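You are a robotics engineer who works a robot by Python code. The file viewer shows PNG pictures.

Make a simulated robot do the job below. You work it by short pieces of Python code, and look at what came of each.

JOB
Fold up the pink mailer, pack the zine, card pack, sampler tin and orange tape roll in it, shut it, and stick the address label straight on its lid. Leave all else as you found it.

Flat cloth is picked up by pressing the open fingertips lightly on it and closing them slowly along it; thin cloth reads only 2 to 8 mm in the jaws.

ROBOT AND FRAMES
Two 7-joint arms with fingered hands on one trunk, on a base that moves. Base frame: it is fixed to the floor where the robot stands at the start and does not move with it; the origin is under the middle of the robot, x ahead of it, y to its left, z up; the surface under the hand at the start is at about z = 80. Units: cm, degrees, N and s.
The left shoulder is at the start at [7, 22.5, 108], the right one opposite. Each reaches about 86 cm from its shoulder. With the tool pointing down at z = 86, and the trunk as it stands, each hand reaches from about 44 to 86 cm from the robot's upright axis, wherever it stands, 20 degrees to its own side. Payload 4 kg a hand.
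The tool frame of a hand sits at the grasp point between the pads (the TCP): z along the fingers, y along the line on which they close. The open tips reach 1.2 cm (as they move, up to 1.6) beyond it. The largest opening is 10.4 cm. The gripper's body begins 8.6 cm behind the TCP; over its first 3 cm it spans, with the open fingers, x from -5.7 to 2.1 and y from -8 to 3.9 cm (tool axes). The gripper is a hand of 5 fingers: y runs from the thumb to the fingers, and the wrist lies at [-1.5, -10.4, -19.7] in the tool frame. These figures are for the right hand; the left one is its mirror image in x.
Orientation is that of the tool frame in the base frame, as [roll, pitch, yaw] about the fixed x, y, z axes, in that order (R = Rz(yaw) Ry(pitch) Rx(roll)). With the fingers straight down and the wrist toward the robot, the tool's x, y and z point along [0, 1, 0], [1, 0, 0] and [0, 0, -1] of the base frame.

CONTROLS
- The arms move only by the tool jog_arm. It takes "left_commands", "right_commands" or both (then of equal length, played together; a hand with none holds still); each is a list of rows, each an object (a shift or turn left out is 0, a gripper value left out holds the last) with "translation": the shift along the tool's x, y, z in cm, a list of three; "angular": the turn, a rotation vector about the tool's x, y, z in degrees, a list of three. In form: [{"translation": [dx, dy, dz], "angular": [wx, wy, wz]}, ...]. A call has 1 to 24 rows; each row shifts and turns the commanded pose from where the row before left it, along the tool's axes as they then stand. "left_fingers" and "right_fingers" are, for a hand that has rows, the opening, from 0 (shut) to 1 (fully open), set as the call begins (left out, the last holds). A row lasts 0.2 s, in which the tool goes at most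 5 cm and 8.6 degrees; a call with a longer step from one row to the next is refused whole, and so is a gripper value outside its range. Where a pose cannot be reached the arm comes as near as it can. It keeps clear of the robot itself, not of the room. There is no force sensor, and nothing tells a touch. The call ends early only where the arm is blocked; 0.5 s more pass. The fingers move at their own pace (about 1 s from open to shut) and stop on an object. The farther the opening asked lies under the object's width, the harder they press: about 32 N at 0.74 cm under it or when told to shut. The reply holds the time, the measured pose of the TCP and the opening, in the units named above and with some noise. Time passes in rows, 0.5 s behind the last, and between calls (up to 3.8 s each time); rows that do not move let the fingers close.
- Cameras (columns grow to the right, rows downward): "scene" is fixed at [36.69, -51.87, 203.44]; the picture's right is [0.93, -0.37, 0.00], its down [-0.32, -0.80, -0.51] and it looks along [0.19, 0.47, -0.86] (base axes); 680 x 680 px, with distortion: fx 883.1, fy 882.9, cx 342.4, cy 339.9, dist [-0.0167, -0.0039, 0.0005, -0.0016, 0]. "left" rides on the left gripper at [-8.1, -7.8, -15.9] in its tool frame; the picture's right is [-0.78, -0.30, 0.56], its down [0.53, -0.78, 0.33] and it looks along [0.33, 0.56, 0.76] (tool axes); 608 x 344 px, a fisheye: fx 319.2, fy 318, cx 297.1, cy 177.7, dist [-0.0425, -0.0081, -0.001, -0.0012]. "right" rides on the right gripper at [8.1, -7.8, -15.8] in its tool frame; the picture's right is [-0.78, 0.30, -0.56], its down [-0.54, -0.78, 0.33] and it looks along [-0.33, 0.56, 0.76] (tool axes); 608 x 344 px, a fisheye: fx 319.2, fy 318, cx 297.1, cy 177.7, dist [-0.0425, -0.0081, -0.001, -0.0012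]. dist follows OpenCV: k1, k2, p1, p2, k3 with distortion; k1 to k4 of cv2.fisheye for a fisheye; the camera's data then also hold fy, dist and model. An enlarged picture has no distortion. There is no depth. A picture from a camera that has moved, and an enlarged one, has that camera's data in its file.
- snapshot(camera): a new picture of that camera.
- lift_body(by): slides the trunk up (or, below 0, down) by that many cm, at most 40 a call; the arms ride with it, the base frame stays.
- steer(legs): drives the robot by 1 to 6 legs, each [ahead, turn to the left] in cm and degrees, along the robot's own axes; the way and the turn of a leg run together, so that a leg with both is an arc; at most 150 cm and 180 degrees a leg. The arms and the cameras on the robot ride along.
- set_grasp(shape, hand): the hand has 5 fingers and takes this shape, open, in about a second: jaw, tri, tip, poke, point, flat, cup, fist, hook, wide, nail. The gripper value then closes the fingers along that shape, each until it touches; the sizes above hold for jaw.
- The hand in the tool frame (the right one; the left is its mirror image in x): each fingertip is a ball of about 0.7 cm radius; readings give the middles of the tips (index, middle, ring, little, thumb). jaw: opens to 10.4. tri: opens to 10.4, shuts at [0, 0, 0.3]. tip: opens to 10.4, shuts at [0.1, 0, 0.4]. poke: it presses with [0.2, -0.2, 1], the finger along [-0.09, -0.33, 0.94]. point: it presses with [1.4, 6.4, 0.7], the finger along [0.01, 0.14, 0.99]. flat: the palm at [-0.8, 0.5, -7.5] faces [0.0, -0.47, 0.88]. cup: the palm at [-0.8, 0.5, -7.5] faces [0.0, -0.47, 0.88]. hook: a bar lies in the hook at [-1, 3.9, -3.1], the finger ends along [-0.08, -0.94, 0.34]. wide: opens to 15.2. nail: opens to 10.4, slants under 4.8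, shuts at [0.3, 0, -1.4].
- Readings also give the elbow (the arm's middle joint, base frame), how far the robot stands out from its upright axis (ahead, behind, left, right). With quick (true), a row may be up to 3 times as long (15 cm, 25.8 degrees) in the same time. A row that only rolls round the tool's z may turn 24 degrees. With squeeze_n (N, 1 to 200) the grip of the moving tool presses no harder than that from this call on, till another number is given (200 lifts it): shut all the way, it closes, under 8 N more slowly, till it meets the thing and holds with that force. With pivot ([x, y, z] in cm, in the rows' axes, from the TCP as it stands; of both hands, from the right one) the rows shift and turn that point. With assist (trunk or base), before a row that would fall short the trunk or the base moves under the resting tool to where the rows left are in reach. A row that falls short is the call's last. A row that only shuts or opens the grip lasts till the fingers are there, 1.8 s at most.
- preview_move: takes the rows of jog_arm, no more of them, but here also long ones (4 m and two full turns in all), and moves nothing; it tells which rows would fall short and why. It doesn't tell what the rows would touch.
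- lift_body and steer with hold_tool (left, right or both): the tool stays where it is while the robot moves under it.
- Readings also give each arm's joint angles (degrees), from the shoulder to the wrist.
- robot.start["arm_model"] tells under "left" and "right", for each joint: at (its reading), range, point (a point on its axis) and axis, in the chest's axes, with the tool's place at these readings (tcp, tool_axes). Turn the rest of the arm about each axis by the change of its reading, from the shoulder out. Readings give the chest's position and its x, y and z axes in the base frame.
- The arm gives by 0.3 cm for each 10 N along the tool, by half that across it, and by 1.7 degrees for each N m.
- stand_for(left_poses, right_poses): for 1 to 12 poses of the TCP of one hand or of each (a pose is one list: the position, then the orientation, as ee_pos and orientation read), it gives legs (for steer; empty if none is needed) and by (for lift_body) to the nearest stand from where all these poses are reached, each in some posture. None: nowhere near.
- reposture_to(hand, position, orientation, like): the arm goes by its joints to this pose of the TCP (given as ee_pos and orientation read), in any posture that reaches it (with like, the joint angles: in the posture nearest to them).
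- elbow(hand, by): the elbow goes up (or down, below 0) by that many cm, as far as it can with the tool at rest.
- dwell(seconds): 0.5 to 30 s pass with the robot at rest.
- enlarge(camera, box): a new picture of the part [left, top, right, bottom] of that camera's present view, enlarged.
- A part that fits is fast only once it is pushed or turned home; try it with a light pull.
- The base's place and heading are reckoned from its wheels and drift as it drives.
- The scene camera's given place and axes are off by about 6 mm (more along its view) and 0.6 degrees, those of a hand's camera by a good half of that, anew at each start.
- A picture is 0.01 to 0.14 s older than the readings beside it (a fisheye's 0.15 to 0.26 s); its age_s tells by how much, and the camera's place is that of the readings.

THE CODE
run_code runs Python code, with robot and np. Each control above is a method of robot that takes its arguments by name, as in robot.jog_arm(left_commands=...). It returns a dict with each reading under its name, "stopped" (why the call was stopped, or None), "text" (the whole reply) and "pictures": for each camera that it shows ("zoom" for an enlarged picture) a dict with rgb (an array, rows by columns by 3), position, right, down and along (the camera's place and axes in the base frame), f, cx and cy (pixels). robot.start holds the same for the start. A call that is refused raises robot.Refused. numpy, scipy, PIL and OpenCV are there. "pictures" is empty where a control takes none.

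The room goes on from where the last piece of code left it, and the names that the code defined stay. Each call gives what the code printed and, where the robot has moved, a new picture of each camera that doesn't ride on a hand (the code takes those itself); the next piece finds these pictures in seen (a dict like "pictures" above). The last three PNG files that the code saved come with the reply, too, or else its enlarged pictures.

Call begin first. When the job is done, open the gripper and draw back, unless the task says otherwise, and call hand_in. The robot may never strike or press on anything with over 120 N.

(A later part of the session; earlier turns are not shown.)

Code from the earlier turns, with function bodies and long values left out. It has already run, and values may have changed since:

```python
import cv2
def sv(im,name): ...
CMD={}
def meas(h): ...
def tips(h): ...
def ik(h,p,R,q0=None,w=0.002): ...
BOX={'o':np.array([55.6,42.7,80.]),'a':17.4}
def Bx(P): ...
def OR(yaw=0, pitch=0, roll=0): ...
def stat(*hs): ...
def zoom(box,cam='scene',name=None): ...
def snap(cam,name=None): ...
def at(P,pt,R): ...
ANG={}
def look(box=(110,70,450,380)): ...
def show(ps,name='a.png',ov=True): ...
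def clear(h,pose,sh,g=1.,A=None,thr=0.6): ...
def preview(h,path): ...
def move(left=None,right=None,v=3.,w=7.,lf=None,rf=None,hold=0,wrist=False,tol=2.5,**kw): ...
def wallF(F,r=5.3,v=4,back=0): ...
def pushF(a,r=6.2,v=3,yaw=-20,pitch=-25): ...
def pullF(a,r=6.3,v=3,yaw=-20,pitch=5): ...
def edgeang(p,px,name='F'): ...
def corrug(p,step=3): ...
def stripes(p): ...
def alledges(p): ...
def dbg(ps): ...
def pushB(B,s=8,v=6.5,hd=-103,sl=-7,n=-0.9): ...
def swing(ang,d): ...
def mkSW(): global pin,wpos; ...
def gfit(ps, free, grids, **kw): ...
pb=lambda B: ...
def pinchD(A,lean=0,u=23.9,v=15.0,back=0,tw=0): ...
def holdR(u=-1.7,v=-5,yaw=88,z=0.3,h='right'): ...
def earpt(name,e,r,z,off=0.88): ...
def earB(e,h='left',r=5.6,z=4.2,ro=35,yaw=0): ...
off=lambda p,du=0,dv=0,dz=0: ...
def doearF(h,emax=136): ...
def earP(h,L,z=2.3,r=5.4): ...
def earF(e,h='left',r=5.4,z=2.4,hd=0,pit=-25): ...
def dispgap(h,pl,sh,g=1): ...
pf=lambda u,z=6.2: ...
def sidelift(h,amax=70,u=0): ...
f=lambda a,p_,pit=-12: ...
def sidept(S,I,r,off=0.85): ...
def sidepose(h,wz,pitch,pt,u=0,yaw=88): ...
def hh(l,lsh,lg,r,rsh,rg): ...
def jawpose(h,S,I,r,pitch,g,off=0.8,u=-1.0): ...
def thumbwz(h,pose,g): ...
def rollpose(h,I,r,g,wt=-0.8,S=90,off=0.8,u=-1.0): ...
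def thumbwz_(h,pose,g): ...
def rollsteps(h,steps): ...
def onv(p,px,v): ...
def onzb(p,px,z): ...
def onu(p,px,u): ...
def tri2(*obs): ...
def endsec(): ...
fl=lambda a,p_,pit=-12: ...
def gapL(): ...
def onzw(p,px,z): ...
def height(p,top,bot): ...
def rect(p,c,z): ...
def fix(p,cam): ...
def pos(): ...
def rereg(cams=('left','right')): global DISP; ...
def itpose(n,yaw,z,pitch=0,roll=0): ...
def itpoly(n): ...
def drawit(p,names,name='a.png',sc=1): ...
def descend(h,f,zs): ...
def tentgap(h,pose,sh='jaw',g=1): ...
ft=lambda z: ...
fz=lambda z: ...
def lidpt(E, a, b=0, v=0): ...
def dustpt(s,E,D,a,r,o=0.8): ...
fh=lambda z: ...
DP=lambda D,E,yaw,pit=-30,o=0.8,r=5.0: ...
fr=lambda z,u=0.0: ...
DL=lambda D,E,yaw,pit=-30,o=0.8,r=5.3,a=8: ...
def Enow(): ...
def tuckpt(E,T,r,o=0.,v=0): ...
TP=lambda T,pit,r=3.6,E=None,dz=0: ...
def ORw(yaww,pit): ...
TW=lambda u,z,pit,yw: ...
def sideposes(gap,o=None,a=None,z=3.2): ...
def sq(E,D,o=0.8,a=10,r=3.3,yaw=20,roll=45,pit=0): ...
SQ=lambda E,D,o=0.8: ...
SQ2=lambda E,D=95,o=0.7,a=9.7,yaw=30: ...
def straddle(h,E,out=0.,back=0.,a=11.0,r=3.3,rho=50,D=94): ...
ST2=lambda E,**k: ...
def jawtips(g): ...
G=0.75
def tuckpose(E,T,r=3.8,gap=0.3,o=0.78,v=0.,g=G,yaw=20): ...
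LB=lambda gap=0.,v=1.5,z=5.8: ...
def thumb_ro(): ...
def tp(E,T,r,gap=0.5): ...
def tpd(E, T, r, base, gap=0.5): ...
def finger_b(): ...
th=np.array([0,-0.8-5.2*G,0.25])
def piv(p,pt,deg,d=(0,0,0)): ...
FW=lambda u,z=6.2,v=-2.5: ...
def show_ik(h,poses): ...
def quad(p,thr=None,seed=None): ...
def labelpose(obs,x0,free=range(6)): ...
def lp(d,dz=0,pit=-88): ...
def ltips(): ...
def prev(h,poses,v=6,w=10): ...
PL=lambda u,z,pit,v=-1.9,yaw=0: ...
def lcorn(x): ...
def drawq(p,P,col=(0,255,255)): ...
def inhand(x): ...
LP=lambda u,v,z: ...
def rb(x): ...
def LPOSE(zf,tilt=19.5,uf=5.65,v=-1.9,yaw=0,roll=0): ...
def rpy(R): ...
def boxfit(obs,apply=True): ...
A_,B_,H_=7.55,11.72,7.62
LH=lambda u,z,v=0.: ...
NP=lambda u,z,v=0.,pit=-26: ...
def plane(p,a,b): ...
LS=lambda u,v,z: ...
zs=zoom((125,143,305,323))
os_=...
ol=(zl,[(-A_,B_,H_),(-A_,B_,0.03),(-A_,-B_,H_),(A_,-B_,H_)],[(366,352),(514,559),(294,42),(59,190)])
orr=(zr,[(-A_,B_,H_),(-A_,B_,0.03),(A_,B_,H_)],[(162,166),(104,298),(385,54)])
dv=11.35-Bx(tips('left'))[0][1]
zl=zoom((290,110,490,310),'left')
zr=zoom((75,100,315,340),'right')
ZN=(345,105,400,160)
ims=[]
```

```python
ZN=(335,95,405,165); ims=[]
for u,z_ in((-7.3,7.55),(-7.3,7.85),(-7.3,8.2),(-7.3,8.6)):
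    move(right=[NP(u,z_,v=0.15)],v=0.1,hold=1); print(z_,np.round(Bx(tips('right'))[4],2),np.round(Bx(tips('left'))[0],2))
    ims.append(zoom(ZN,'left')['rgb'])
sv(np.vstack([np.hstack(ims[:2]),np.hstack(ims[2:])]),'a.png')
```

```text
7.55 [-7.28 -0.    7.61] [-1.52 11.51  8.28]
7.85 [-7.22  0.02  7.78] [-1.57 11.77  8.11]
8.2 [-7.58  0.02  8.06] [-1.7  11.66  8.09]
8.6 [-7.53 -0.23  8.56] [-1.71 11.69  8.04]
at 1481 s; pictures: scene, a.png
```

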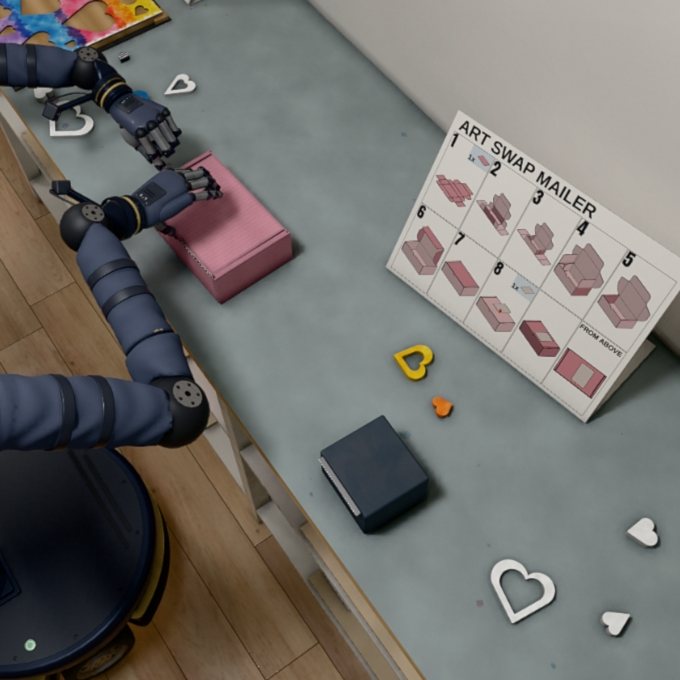

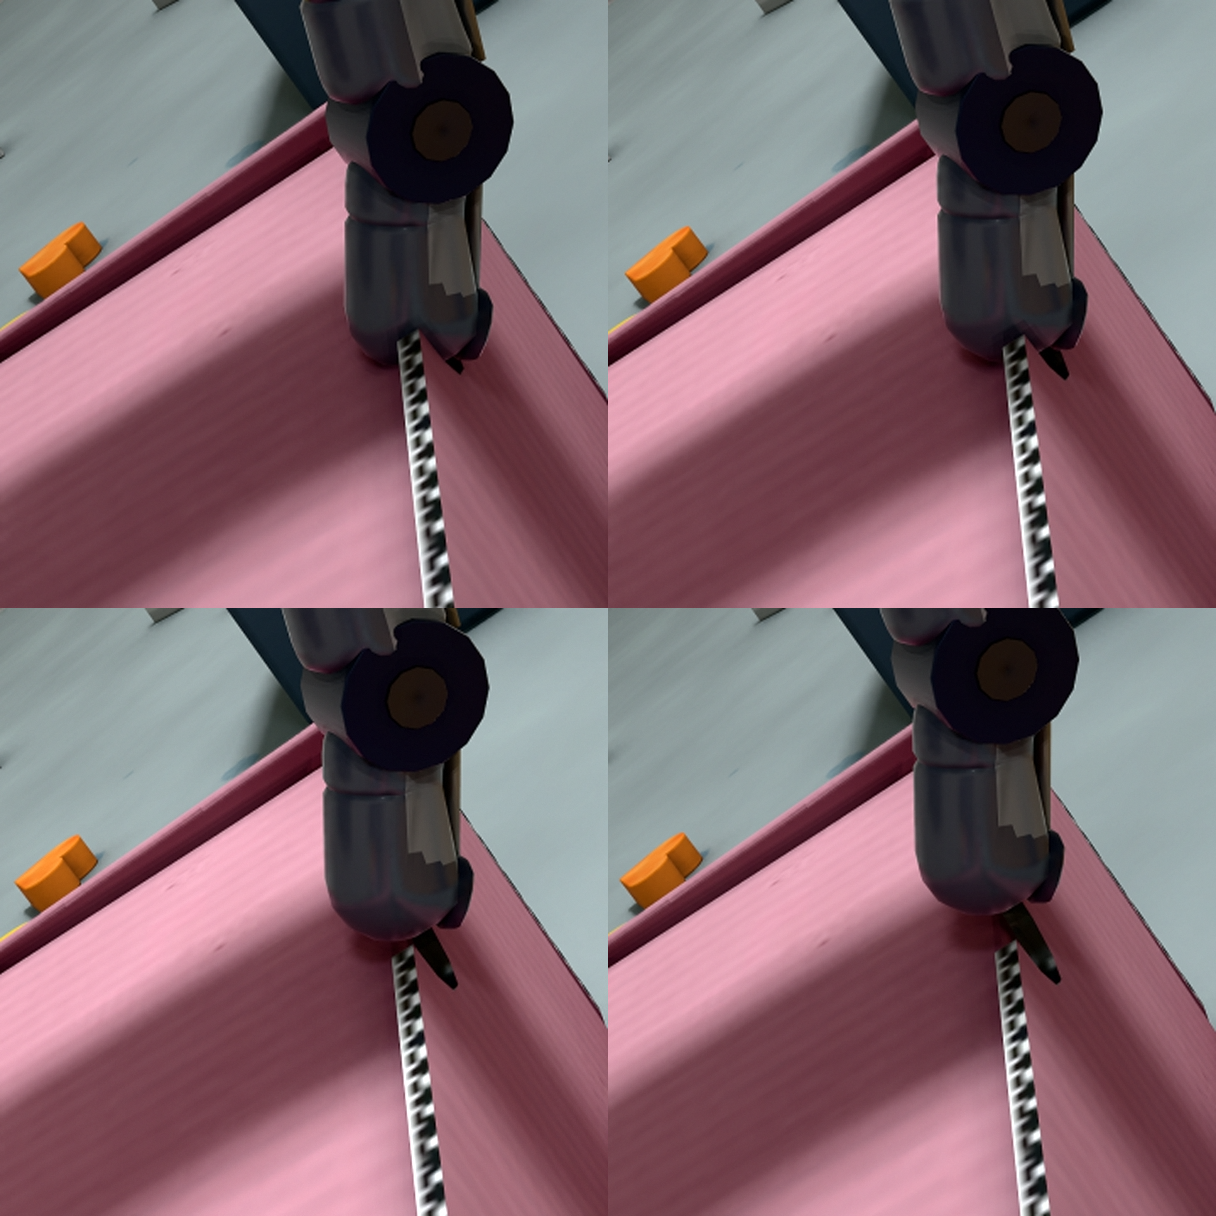

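```python
move(left=[LS(-1.5,11.8,10)],right=[NP(-11,10,v=-1)],v=0.5)
move(left=[LS(3,8,12),LS(7,0.3,10)],v=2,hold=2); stat('left')
zs=zoom((125,143,305,323)); sv(zs['rgb'],'a.png'); zl=snap('left'); sv(cv2.resize(zl['rgb'],None,fx=2,fy=2),'b.png'); zr=zoom((75,100,315,340),'right'); sv(zr['rgb'],'c.png')
```

```text
left poke w 0.0 tcp [ 6.93  0.34 10.16] y [ 0.11 -0.78  0.62] z [ 0.09 -0.61 -0.79] q [63.1, 27.9, -73.7, 53.1, -31.1, 54.7, 86.0] elb [-22.  32.  26.]
   idx [6.7  0.08 9.89] mid [ 7.33  3.63 13.68] thb [ 5.91  3.02 13.2 ]
at 1486 s; pictures: scene, a.png, b.png, c.png
```

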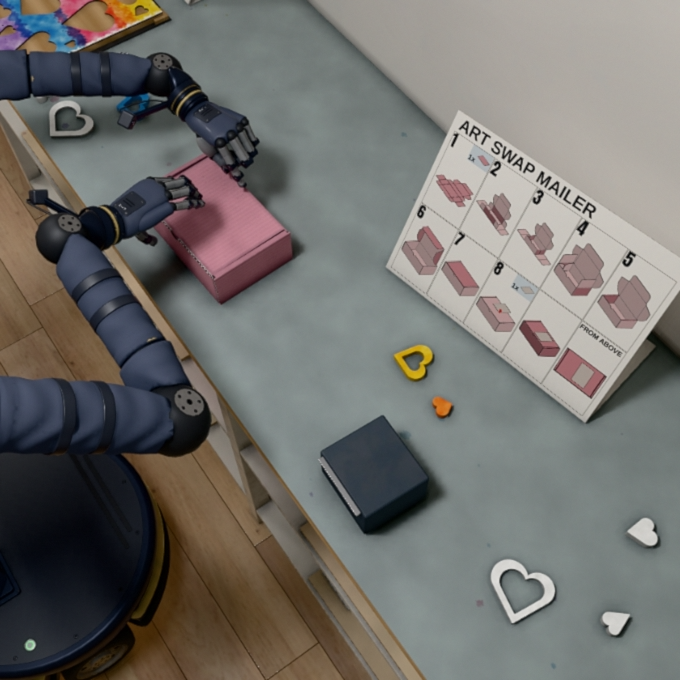

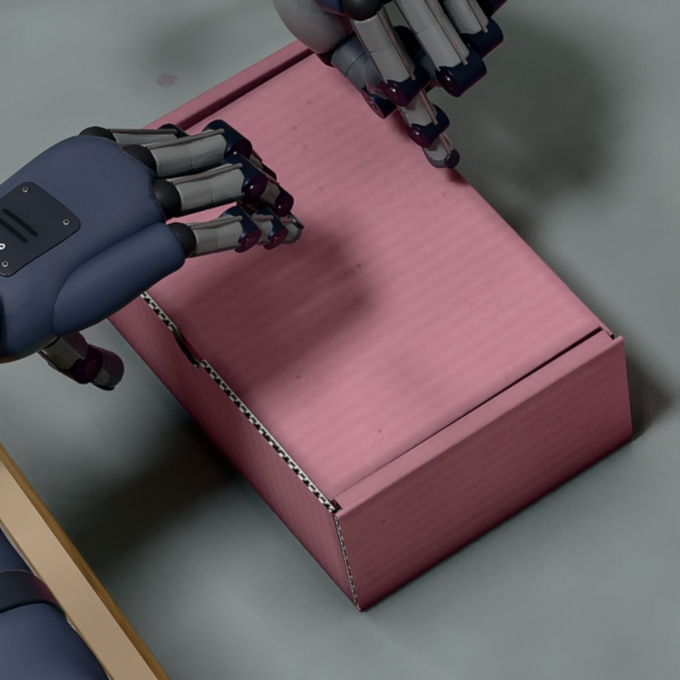

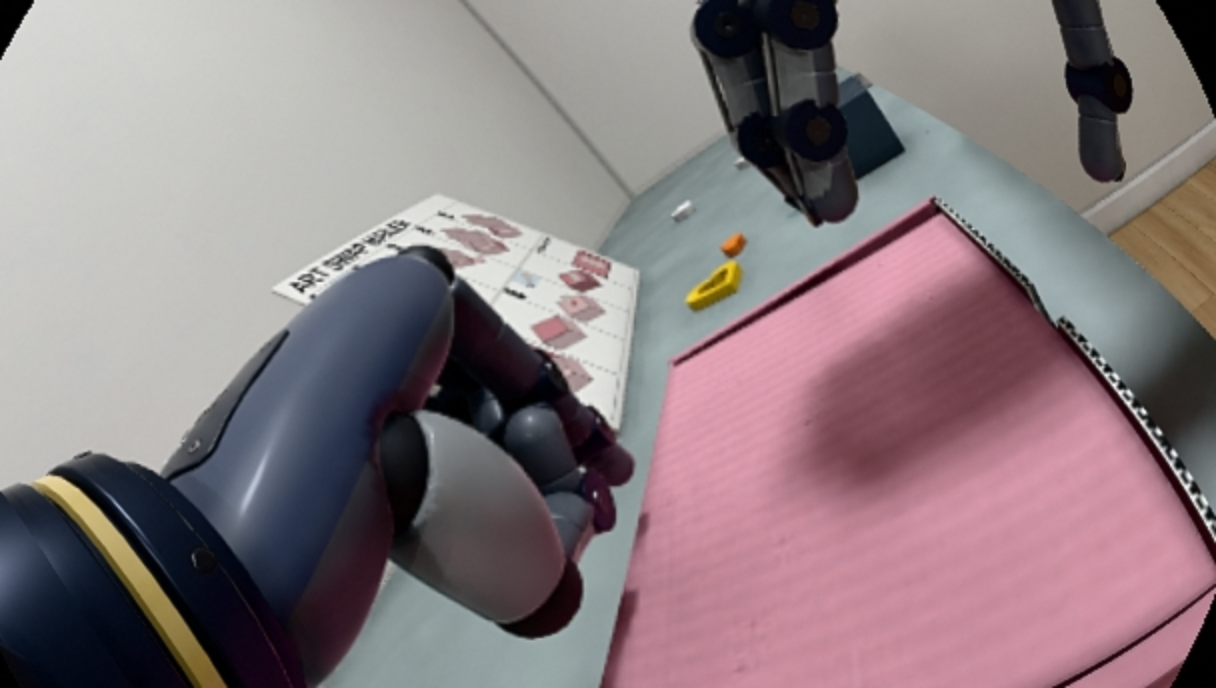

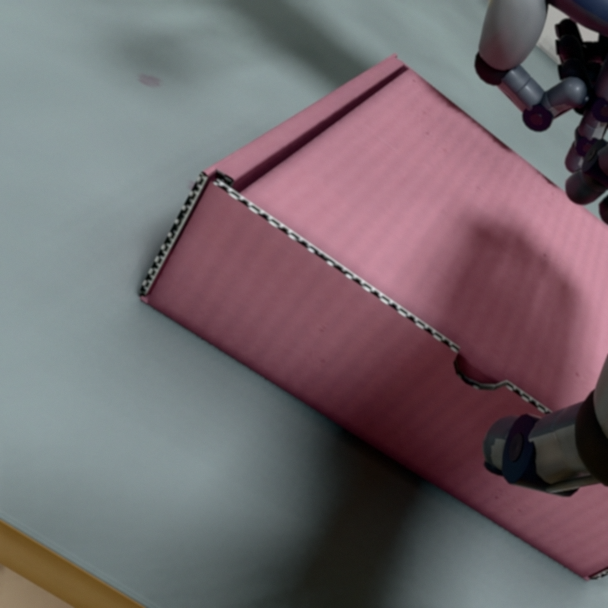

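```python
os_=(zs,[(A_,-B_,H_),(-A_,-B_,H_),(-A_,-B_,0.03),(A_,-B_,0.03)],[(624,338),(337,515),(362,611),(633,437)])
orr=(zr,[(-A_,B_,H_),(-A_,B_,0.03),(A_,B_,H_),(-A_,-B_,0.03)],[(204,172),(140,296),(394,55),(590,579)])
for o_ in(os_,orr): boxfit([o_],False)
boxfit([os_,orr])
print('notch',tri2((zl,(531,161)),(zr,(458,352))),tri2((zl,(514,141)),(zr,(507,383)),(zs,(203,362))))
print('thumb',tri2((zl,(550,80)),(zr,(508,447)),(zs,(106,373))),np.round(Bx(tips('right'))[4],2))
print('tip',tri2((zl,(305,231)),(zs,(441,152))),np.round(Bx(tips('left'))[0],2),'back edge',onzb(zs,(520,243),7.45),onzb(zl,(320,260),7.45))
```

```text
box [51.2  40.37 14.42 -0.17] max res 0.06
box [51.25 40.11 14.73 -0.11] max res 0.09
box [51.14 40.11 14.72  0.04] max res 0.19
notch (array([-7.54,  1.18,  7.14]), [0.25, 0.25]) (array([-7.57, -1.05,  7.43]), [0.18, 0.16, 0.04])
thumb (array([-11.69,  -0.66,   9.7 ]), [0.17, 0.19, 0.09]) [-11.65  -0.59   9.98]
tip (array([6.49, 0.31, 9.86]), [0.02, 0.02]) [6.44 0.13 9.89] back edge [ 7.16 -4.4   7.45] [7.13 0.44 7.45]
at 1486 s; pictures: none, as the robot has not moved
```

```python
move(left=[LS(7,0.3,9.0)],right=[NP(-9,7.35,v=0.1,pit=-15)],v=0.6,w=3,hold=2)
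e=Bx(tips('left'))[0]-[7,0.3,9.0]; er=Bx(tips('right'))[4]-[-9,0.1,7.35]; print(e,er,np.round(Bx(tips('right'))[:3,2],2))
ul,vl=6.85-e[0],0.1-e[1]
for z_ in(8.3,7.8,7.3):
    move(left=[LS(ul,vl,z_)],v=0.2,hold=1); print(z_,np.round(Bx(tips('left'))[0],2))
zl=snap('left'); sv(cv2.resize(zl['rgb'],None,fx=2,fy=2),'b.png'); zs=zoom((125,143,305,323)); sv(zs['rgb'],'a.png')
```

```text
[-0.08 -0.19 -0.01] [-0.21 -0.14 -0.15] [9.57 9.52 9.96]
8.3 [6.87 0.12 8.42]
7.8 [ 6.95 -0.09  8.14]
left off by [ 0.04 -0.15  0.72] 0.6
7.3 [ 7.02 -0.11  8.04]
at 1491 s; pictures: scene, b.png, a.png
```

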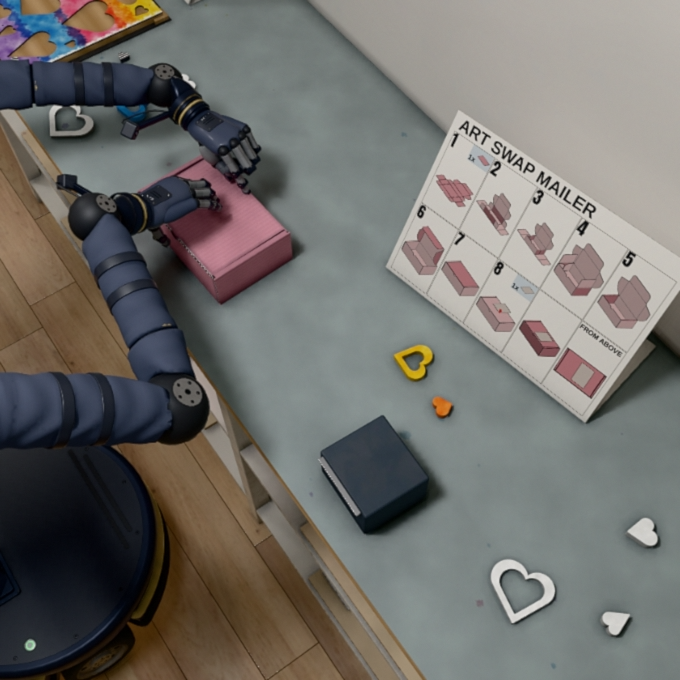

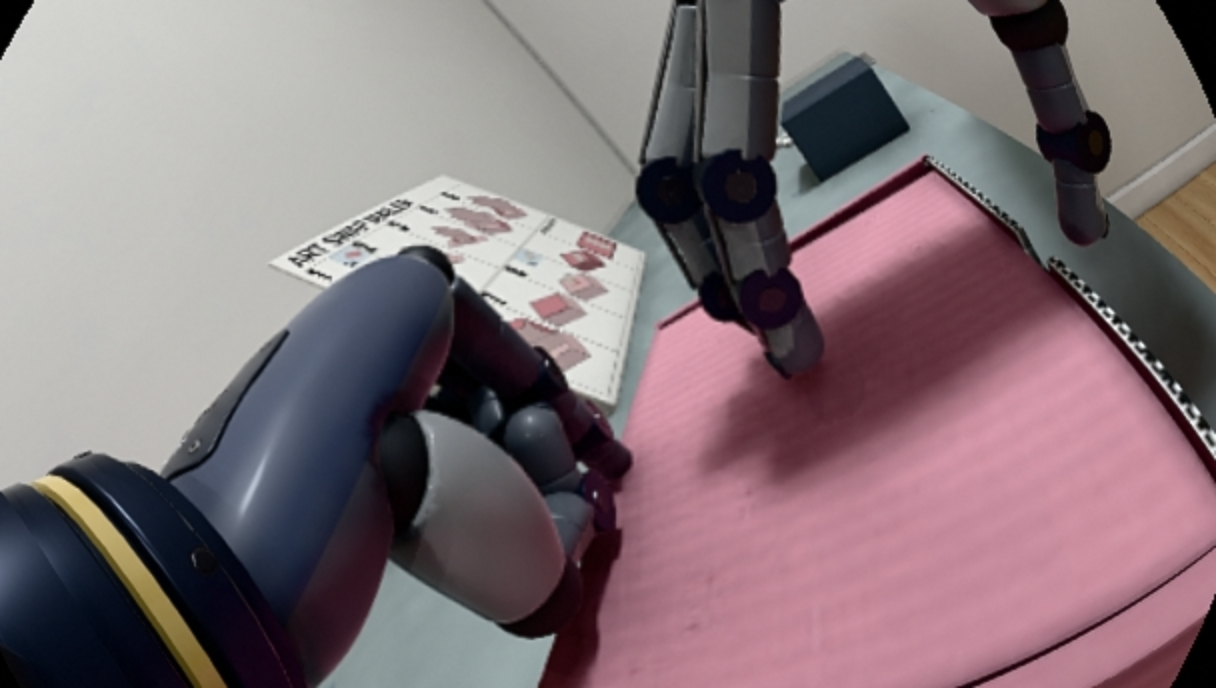

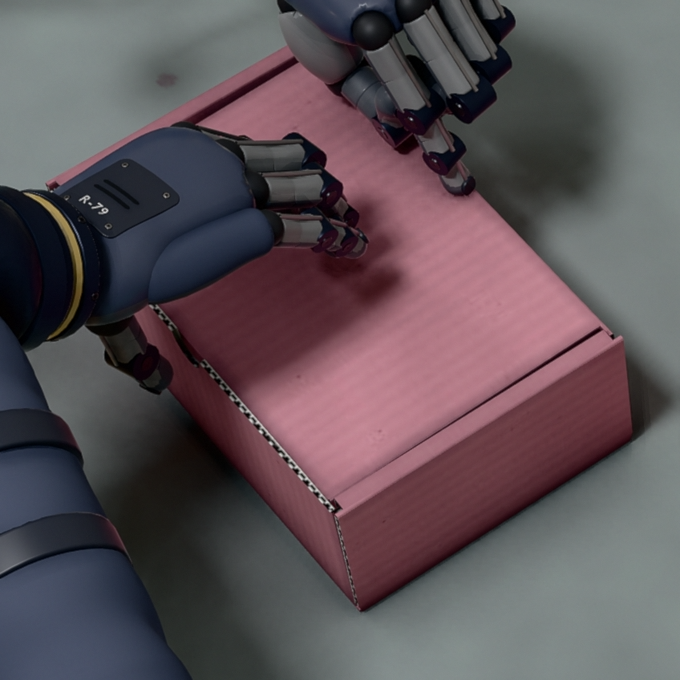

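```python
ZN=(470,70,570,170); ims=[]
for u,z_,pit in((-7.8,7.2,-15),(-7.1,7.15,-15),(-7.0,7.2,-30),(-7.0,7.3,-45)):
    move(right=[NP(u,z_,v=0.2,pit=pit)],v=0.6 if pit<-16 else 0.2,w=2,hold=1); print(u,pit,np.round(Bx(tips('right'))[4],2),np.round(Bx(tips('left'))[0],2))
    ims.append(zoom(ZN,'left')['rgb'])
sv(np.vstack([np.hstack(ims[:2]),np.hstack(ims[2:])]),'a.png')
```

```text
-7.8 -15 [-8.06  0.04  7.05] [ 7.   -0.04  8.07]
right off by [-0.57  0.04 -0.05] 0.4
-7.1 -15 [-7.89  0.14  6.98] [6.96 0.08 8.04]
right off by [-0.57  0.02  0.07] 0.9
-7.0 -30 [-7.66  0.15  7.22] [7.01 0.09 8.06]
right off by [-0.64 -0.05 -0.06] 0.8
-7.0 -45 [-7.58  0.07  7.32] [6.95 0.15 8.05]
at 1499 s; pictures: scene, a.png
```

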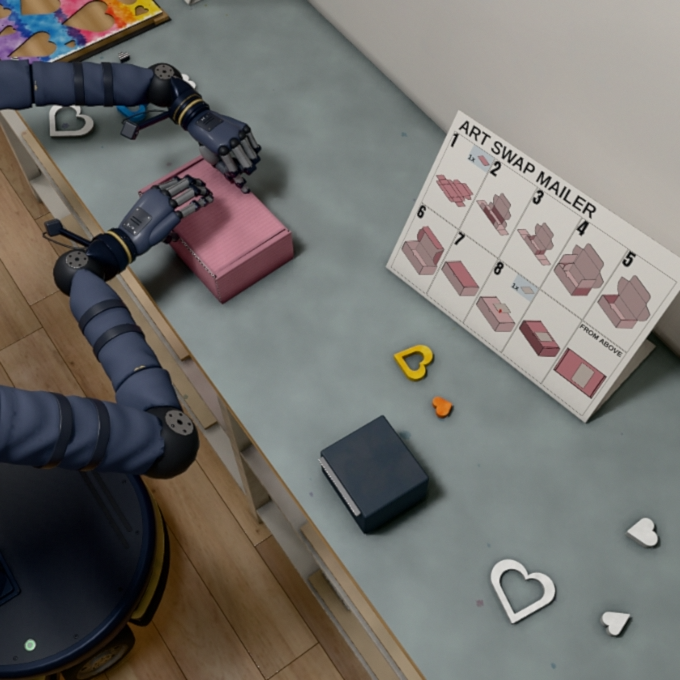

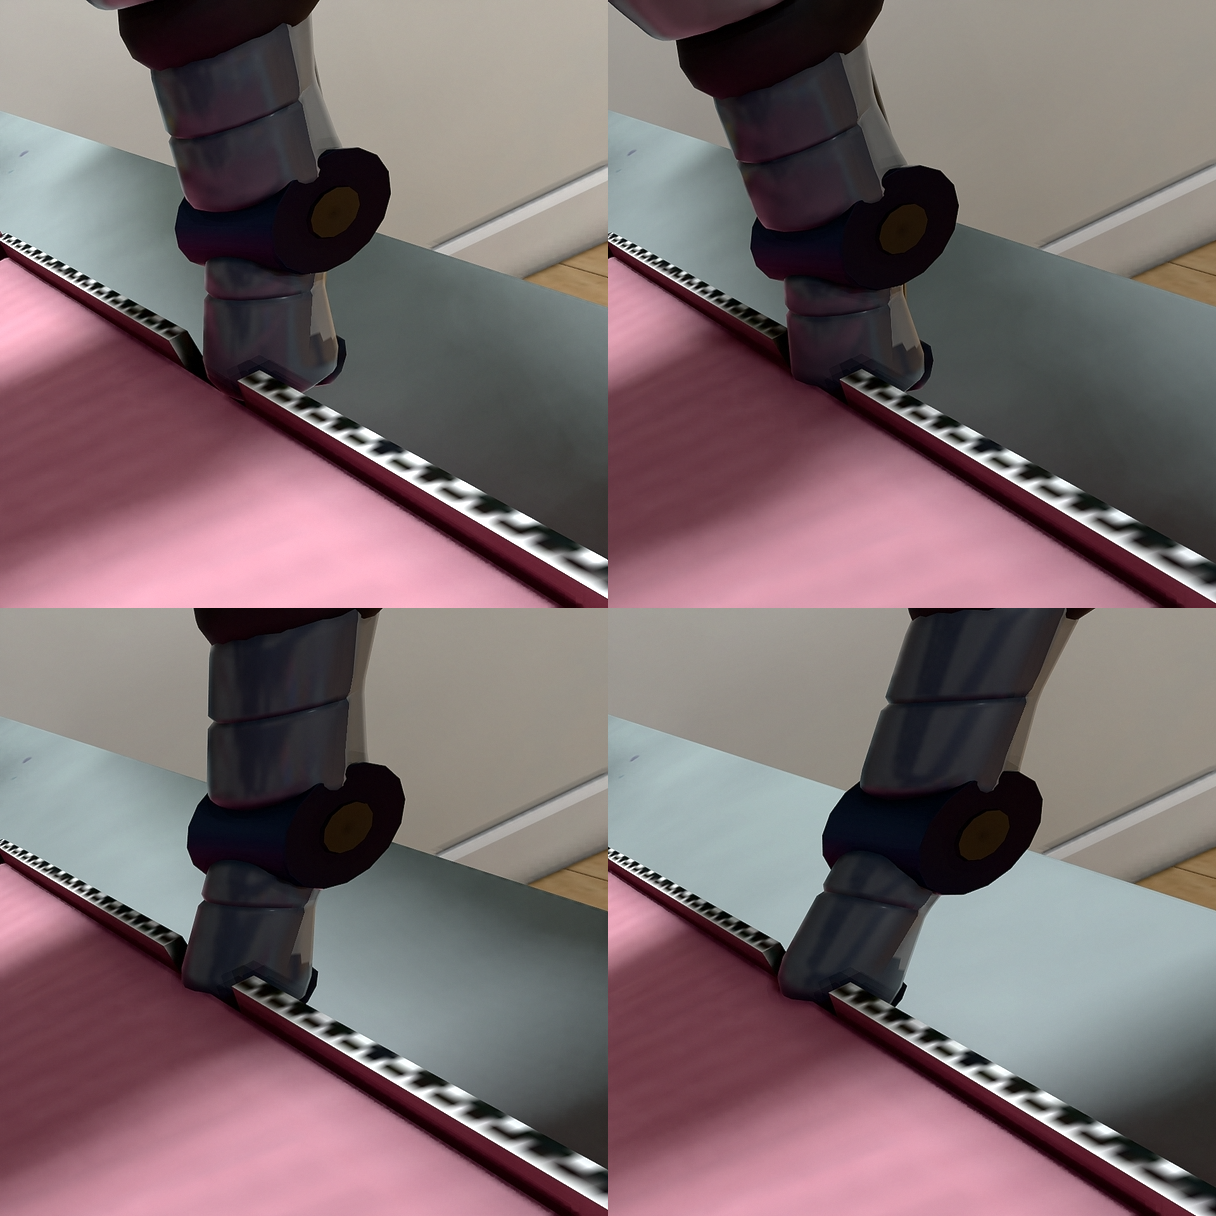

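```python
zn=zoom((225,275,293,343),'right'); sv(zn['rgb'],'a.png'); zl=zoom((495,105,540,150),'left'); sv(zl['rgb'],'b.png'); zs=zoom((150,215,195,260)); sv(zs['rgb'],'c.png')
```

```text
at 1499 s; pictures: a.png, b.png, c.png
```

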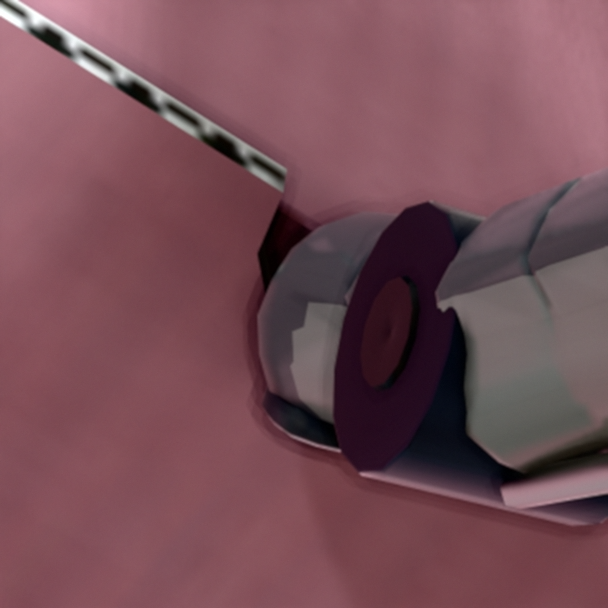

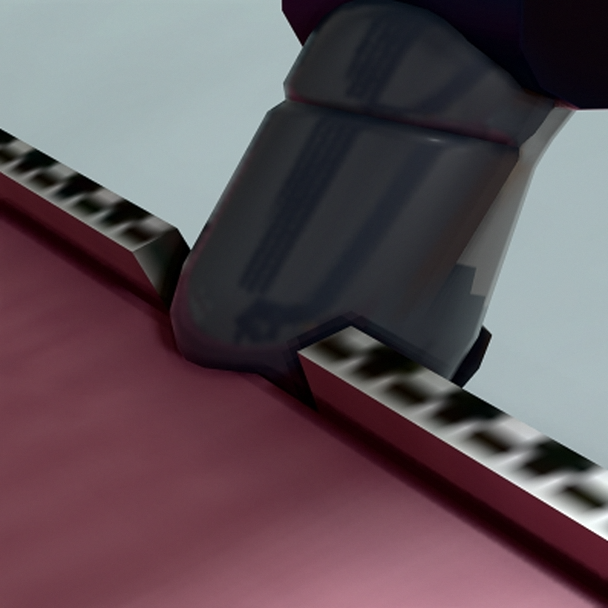

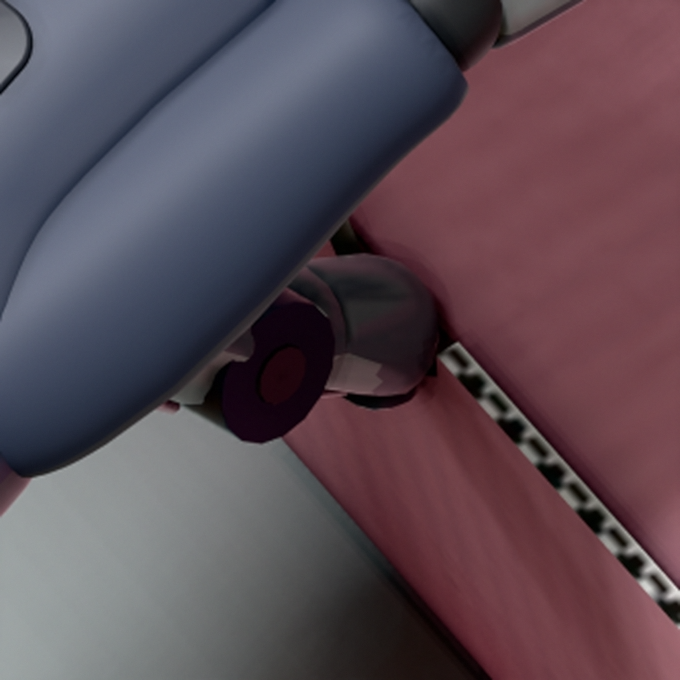

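```python
move(right=[NP(-8.8,7.6,v=0.2,pit=-45),NP(-9,10,v=-1,pit=-30),NP(-6.0,9.6,v=-3,pit=-13)],v=0.8,w=4)
move(right=[NP(-6.0,8.15,v=-3,pit=-13)],v=0.3,hold=2); print(np.round(Bx(tips('right'))[[0,1,4]],2).tolist())
ims=[]
for u,dl in((-6.6,0.3),(-7.0,0.7),(-7.35,1.1)):
    move(right=[NP(u,8.1,v=-3,pit=-13)],left=[LS(ul+dl,vl,7.35)],v=0.12,hold=1); print(u,np.round(Bx(tips('right'))[4],2),np.round(Bx(tips('left'))[0],2))
zs=zoom((125,143,305,323)); sv(zs['rgb'],'a.png'); sv(cv2.resize(snap('left')['rgb'],None,fx=2,fy=2),'b.png')
```

```text
[[2.62, -0.94, 10.16], [2.81, -2.48, 10.11], [-6.3, -3.05, 8.2]]
left off by [-0.13 -0.09  0.78] 0.6
-6.6 [-6.74 -3.01  8.22] [ 7.13 -0.02  8.21]
left off by [-0.2  -0.16  0.65] 0.6
-7.0 [-7.11 -3.19  8.13] [ 7.46 -0.09  8.08]
left off by [-0.11 -0.08  0.71] 0.6
-7.35 [-7.11 -3.11  8.18] [ 7.96 -0.11  8.24]
at 1509 s; pictures: scene, a.png, b.png
```

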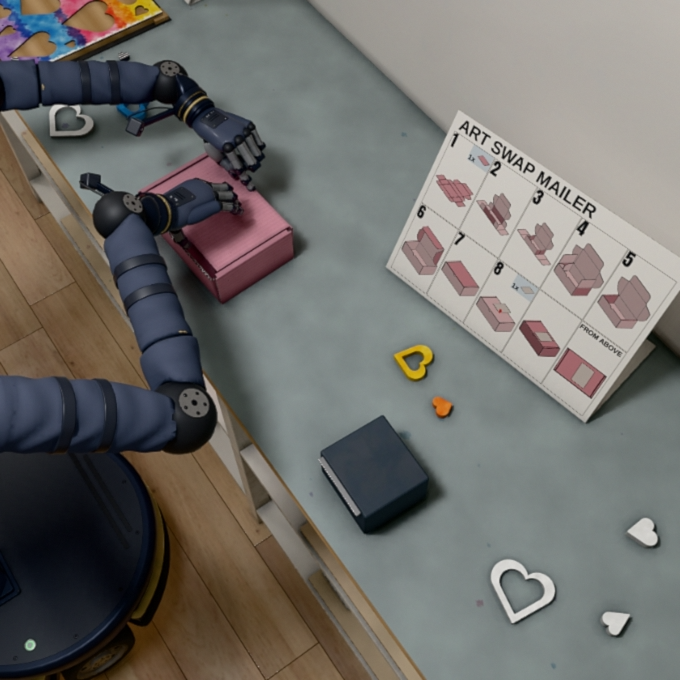

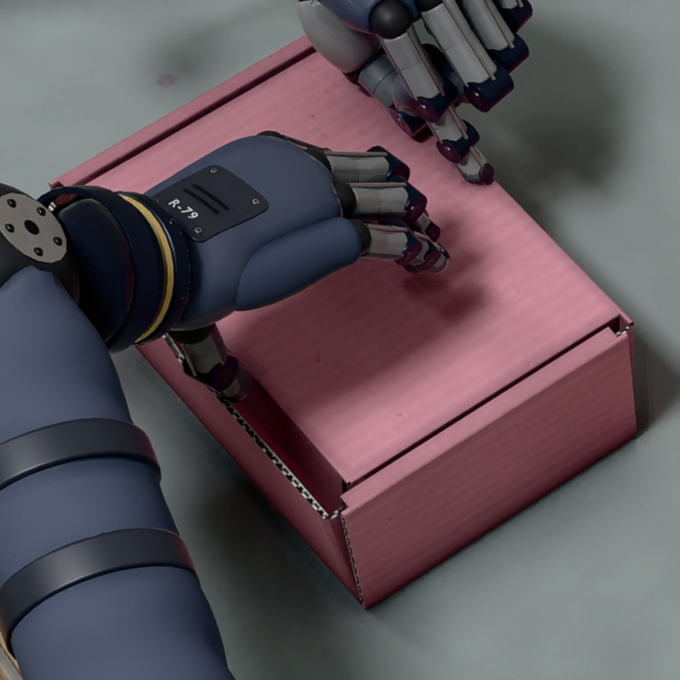

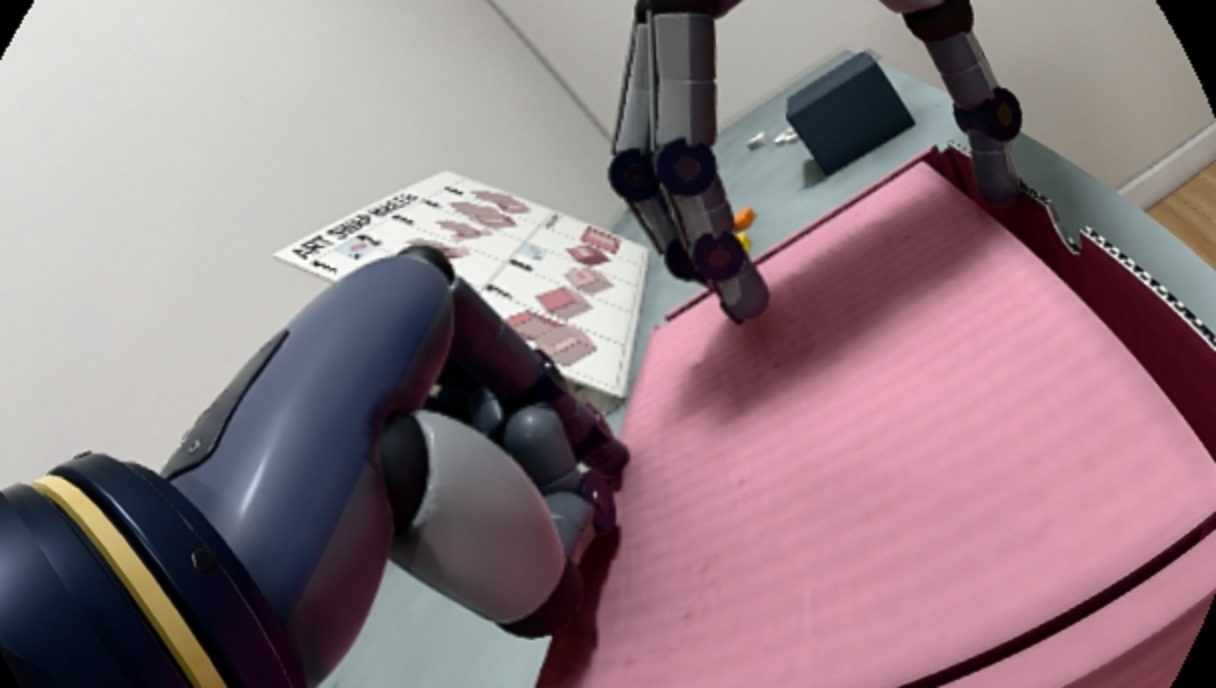

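```python
os_=(zs,[(A_,-B_,H_),(-A_,-B_,H_),(-A_,-B_,0.03),(A_,-B_,0.03)],[(628,335),(343,513),(367,609),(637,434)])
x=boxfit([os_],False); x_old=np.array([51.2,40.37,14.42]); d=x[:3]-x_old; print(d)
BOX['o']=BOX['o']+[d[0],d[1],0]; BOX['a']+=d[2]
move(right=[NP(-7.3,9.6,v=-3,pit=-15),NP(-7.5,9.4,v=0.1,pit=-20)],v=0.5,hold=1)
zs=zoom((125,143,305,323)); zl=zoom((440,55,570,185),'left'); zr=zoom((100,130,310,340),'right'); sv(zs['rgb'],'a.png'); sv(zl['rgb'],'b.png'); sv(zr['rgb'],'c.png')
print(np.round(Bx(tips('right'))[4],2))
```

```text
box [51.39 40.44 14.74 -0.23] max res 0.06
[0.19 0.07 0.32]
[-7.88  0.11  9.35]
at 1511 s; pictures: scene, a.png, b.png, c.png
```

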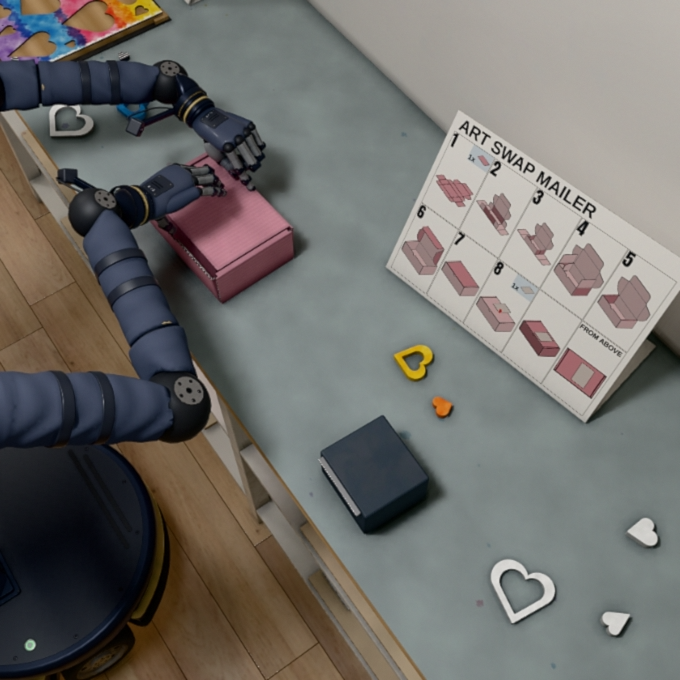

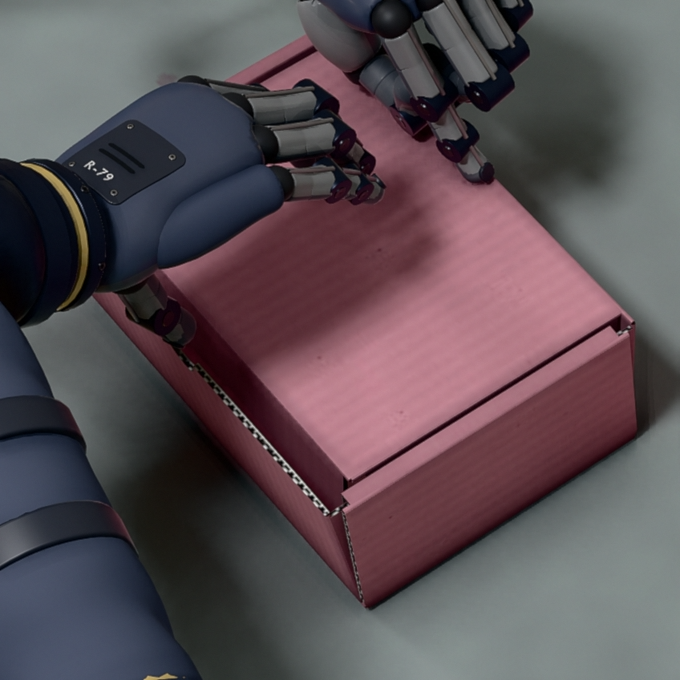

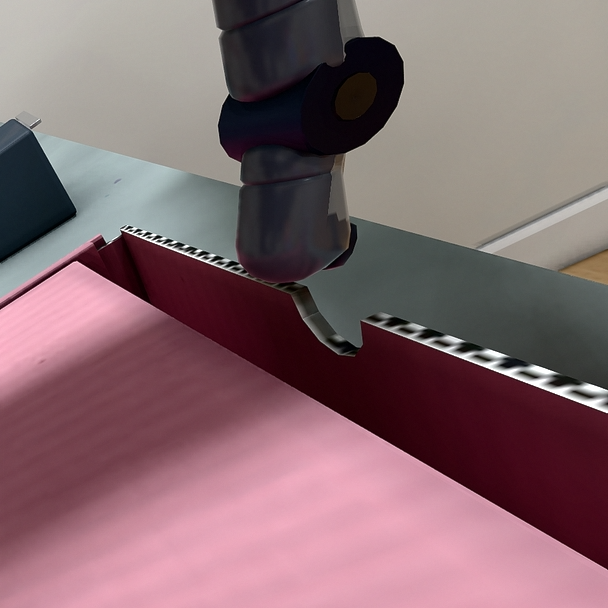

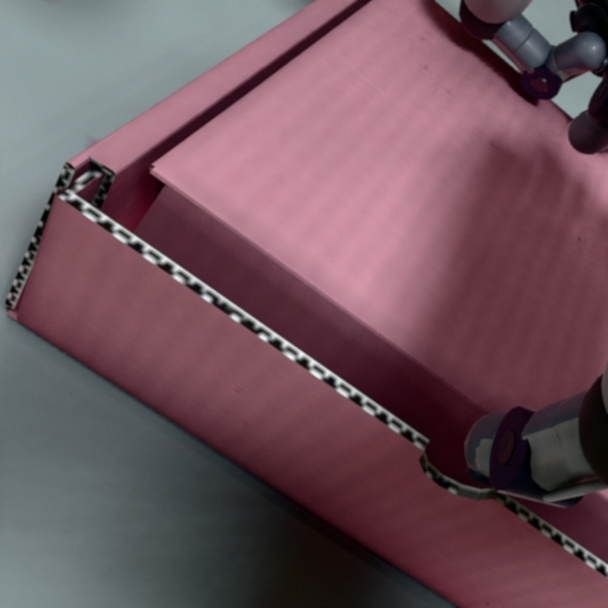

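```python
print('lid FR',tri2((zs,(345,480)),(zl,(76,262))),'wall FR',tri2((zs,(328,514)),(zl,(123,229))))
print('notch L',tri2((zl,(366,317)),(zr,(424,446))),'R',tri2((zl,(296,285)),(zr,(497,497)),(zs,(196,368))))
print('thumb',tri2((zl,(293,232)),(zr,(497,447)),(zs,(178,327))),np.round(Bx(tips('right'))[4],2))
n1,c1=plane(zl,(76,262),(607,568)); n2,c2=plane(zr,(152,168),(470,400))
print('lid edge',np.linalg.solve([[n1[0],n1[2]],[n2[0],n2[2]]],[c1,c2]))
```

```text
lid FR (array([ -6.39, -10.15,   7.48]), [0.12, 0.12]) wall FR (array([ -8.  , -11.03,   7.33]), [0.03, 0.03])
notch L (array([-8.  ,  0.95,  7.29]), [0.11, 0.11]) R (array([-8.13, -1.25,  7.51]), [0.16, 0.19, 0.12])
thumb (array([-7.99, -0.06,  9.08]), [0.16, 0.17, 0.1]) [-7.88  0.11  9.35]
lid edge [-6.26  7.59]
at 1511 s; pictures: none, as the robot has not moved
```

```python
move(right=[NP(-7.0,8.2,v=0.0,pit=-28),NP(-6.95,7.05,v=0.0,pit=-28)],v=0.3,w=3,hold=1); print(np.round(Bx(tips('right'))[4],2))
ZN=(440,55,570,185); ims=[]
for u,z_ in((-6.3,7.0),(-6.25,7.6),(-6.2,8.4),(-6.1,9.4)):
    move(right=[NP(u,z_,v=0.0,pit=-28)],v=0.15,hold=1); print(u,z_,np.round(Bx(tips('right'))[4],2),np.round(Bx(tips('left'))[0],2))
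    ims.append(zoom(ZN,'left')['rgb'])
sv(np.vstack([np.hstack(ims[:2]),np.hstack(ims[2:])]),'a.png')
```

```text
[-7.2   0.07  6.93]
right off by [-0.45  0.02  0.08] 0.2
-6.3 7.0 [-6.98  0.05  6.86] [ 7.71 -0.12  8.14]
-6.25 7.6 [-6.56  0.05  7.42] [ 7.99 -0.17  8.18]
right off by [-0.46 -0.06 -0.36] 0.1
-6.2 8.4 [-6.56 -0.12  8.11] [ 8.02 -0.11  8.22]
right off by [-0.45  0.09 -0.33] 0.1
-6.1 9.4 [-6.51  0.08  9.1 ] [ 7.95 -0.15  8.15]
at 1520 s; pictures: scene, a.png
```

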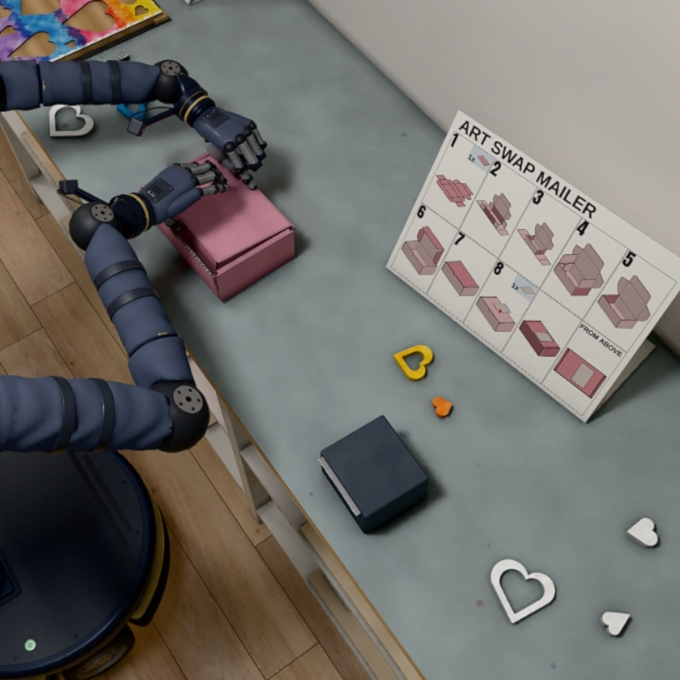

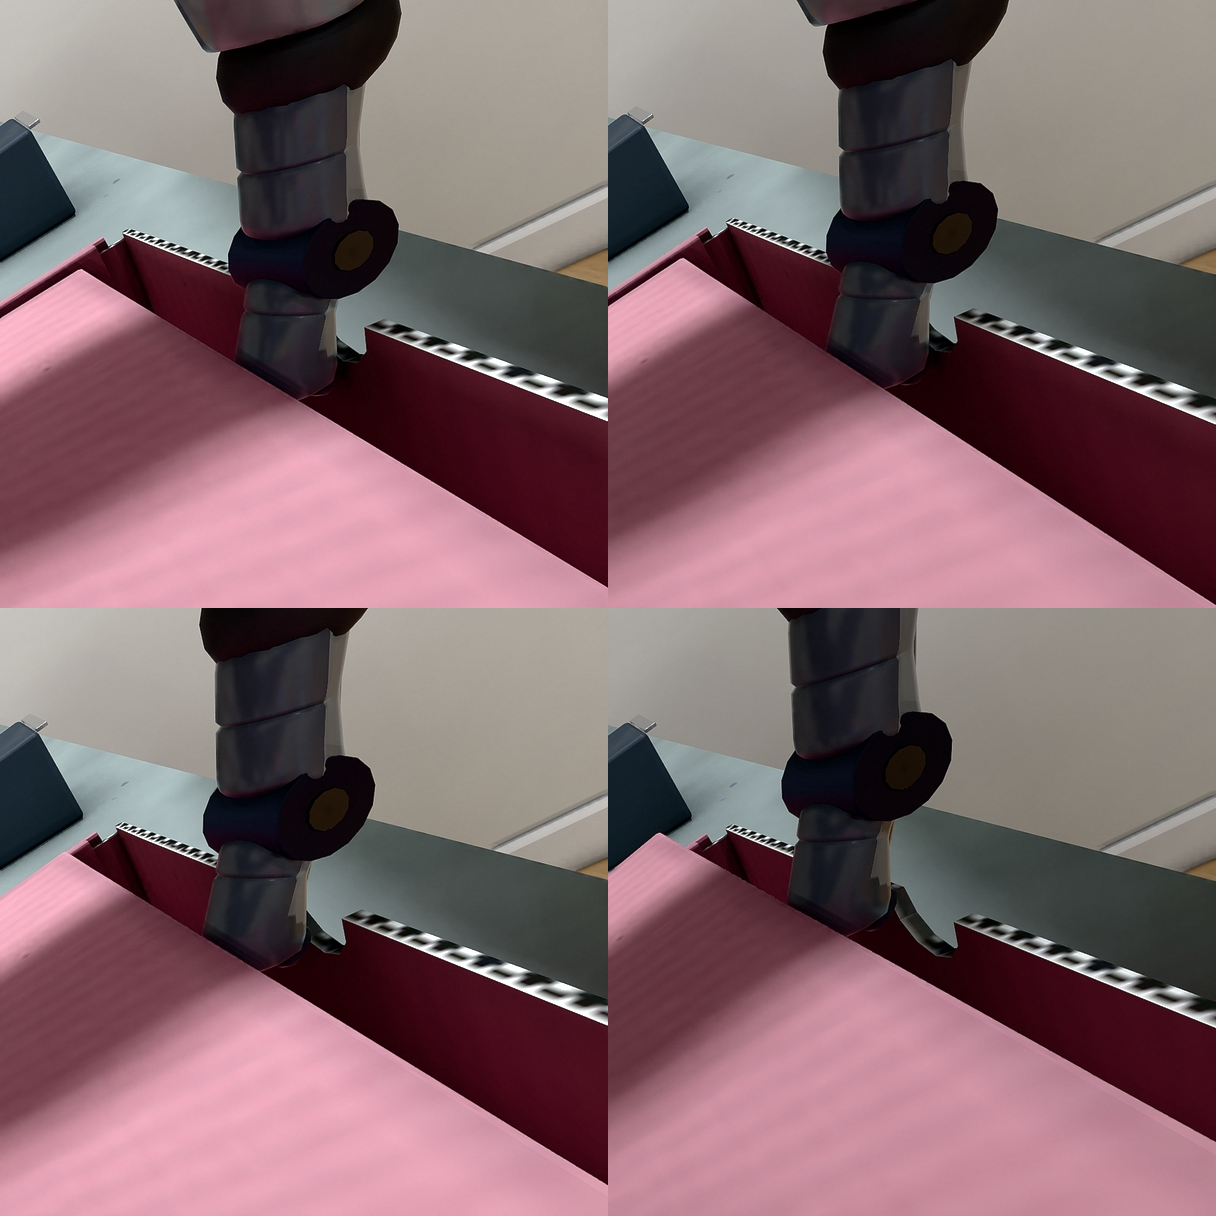

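```python
ANG.update(B=85,F=85.5)
def arc(e,pit,yaw=10,R_=14.5): return at((8.35-R_*np.cos(np.radians(e)),0,7.85+R_*np.sin(np.radians(e))),th,OR(yaw,pit))
for e,pit,yaw in((14,-26,8),(22,-24,4),(30,-22,0),(38,-22,-5)):
    p=arc(e,pit,yaw); A=dict(ANG,L=95-e-2,T=85); print(e,hh(CMD['left'],'poke',1,p,'jaw',G),clear('left',off(CMD['left'],0,0,0.7),'poke',1,A,thr=0.5),np.round(ik('right',*p)[0]))
move(right=[arc(14,-26,8),arc(22,-24,4)],v=0.25,w=2,hold=1); print(np.round(Bx(tips('right'))[4],2),np.round(Bx(tips('left'))[0],2))
ps=look(); show(ps,'b.png',ov=False)
```

```text
14 2.9 {'B:idxT': -0.2, 'L:idx': 0.5, 'L:idxT': -0.4, 'L:thb': 0.4} [ 55.  17. -75. 107.  -1. -79.  71.]
22 2.6 {'B:idxT': -0.2, 'L:idx': 0.3, 'L:idxT': -0.4, 'L:thb': 0.1} [ 57.  14. -73. 106.   2. -85.  70.]
30 2.8 {'B:idxT': -0.2, 'L:idx': 0.2, 'L:idxT': -0.5, 'L:thb': -0.2} [ 59.  12. -71. 103.   5. -89.  69.]
38 3.9 {'B:idxT': -0.2, 'L:idx': 0.0, 'L:idxT': -0.6, 'L:thb': -0.5} [ 60.   9. -69. 100.   4. -94.  70.]
right off by [-0.57 -0.06 -0.3 ] 0.6
[-5.63 -0.11 13.03] [ 8.05 -0.09  8.49]
at 1523 s; pictures: scene, b.png
```

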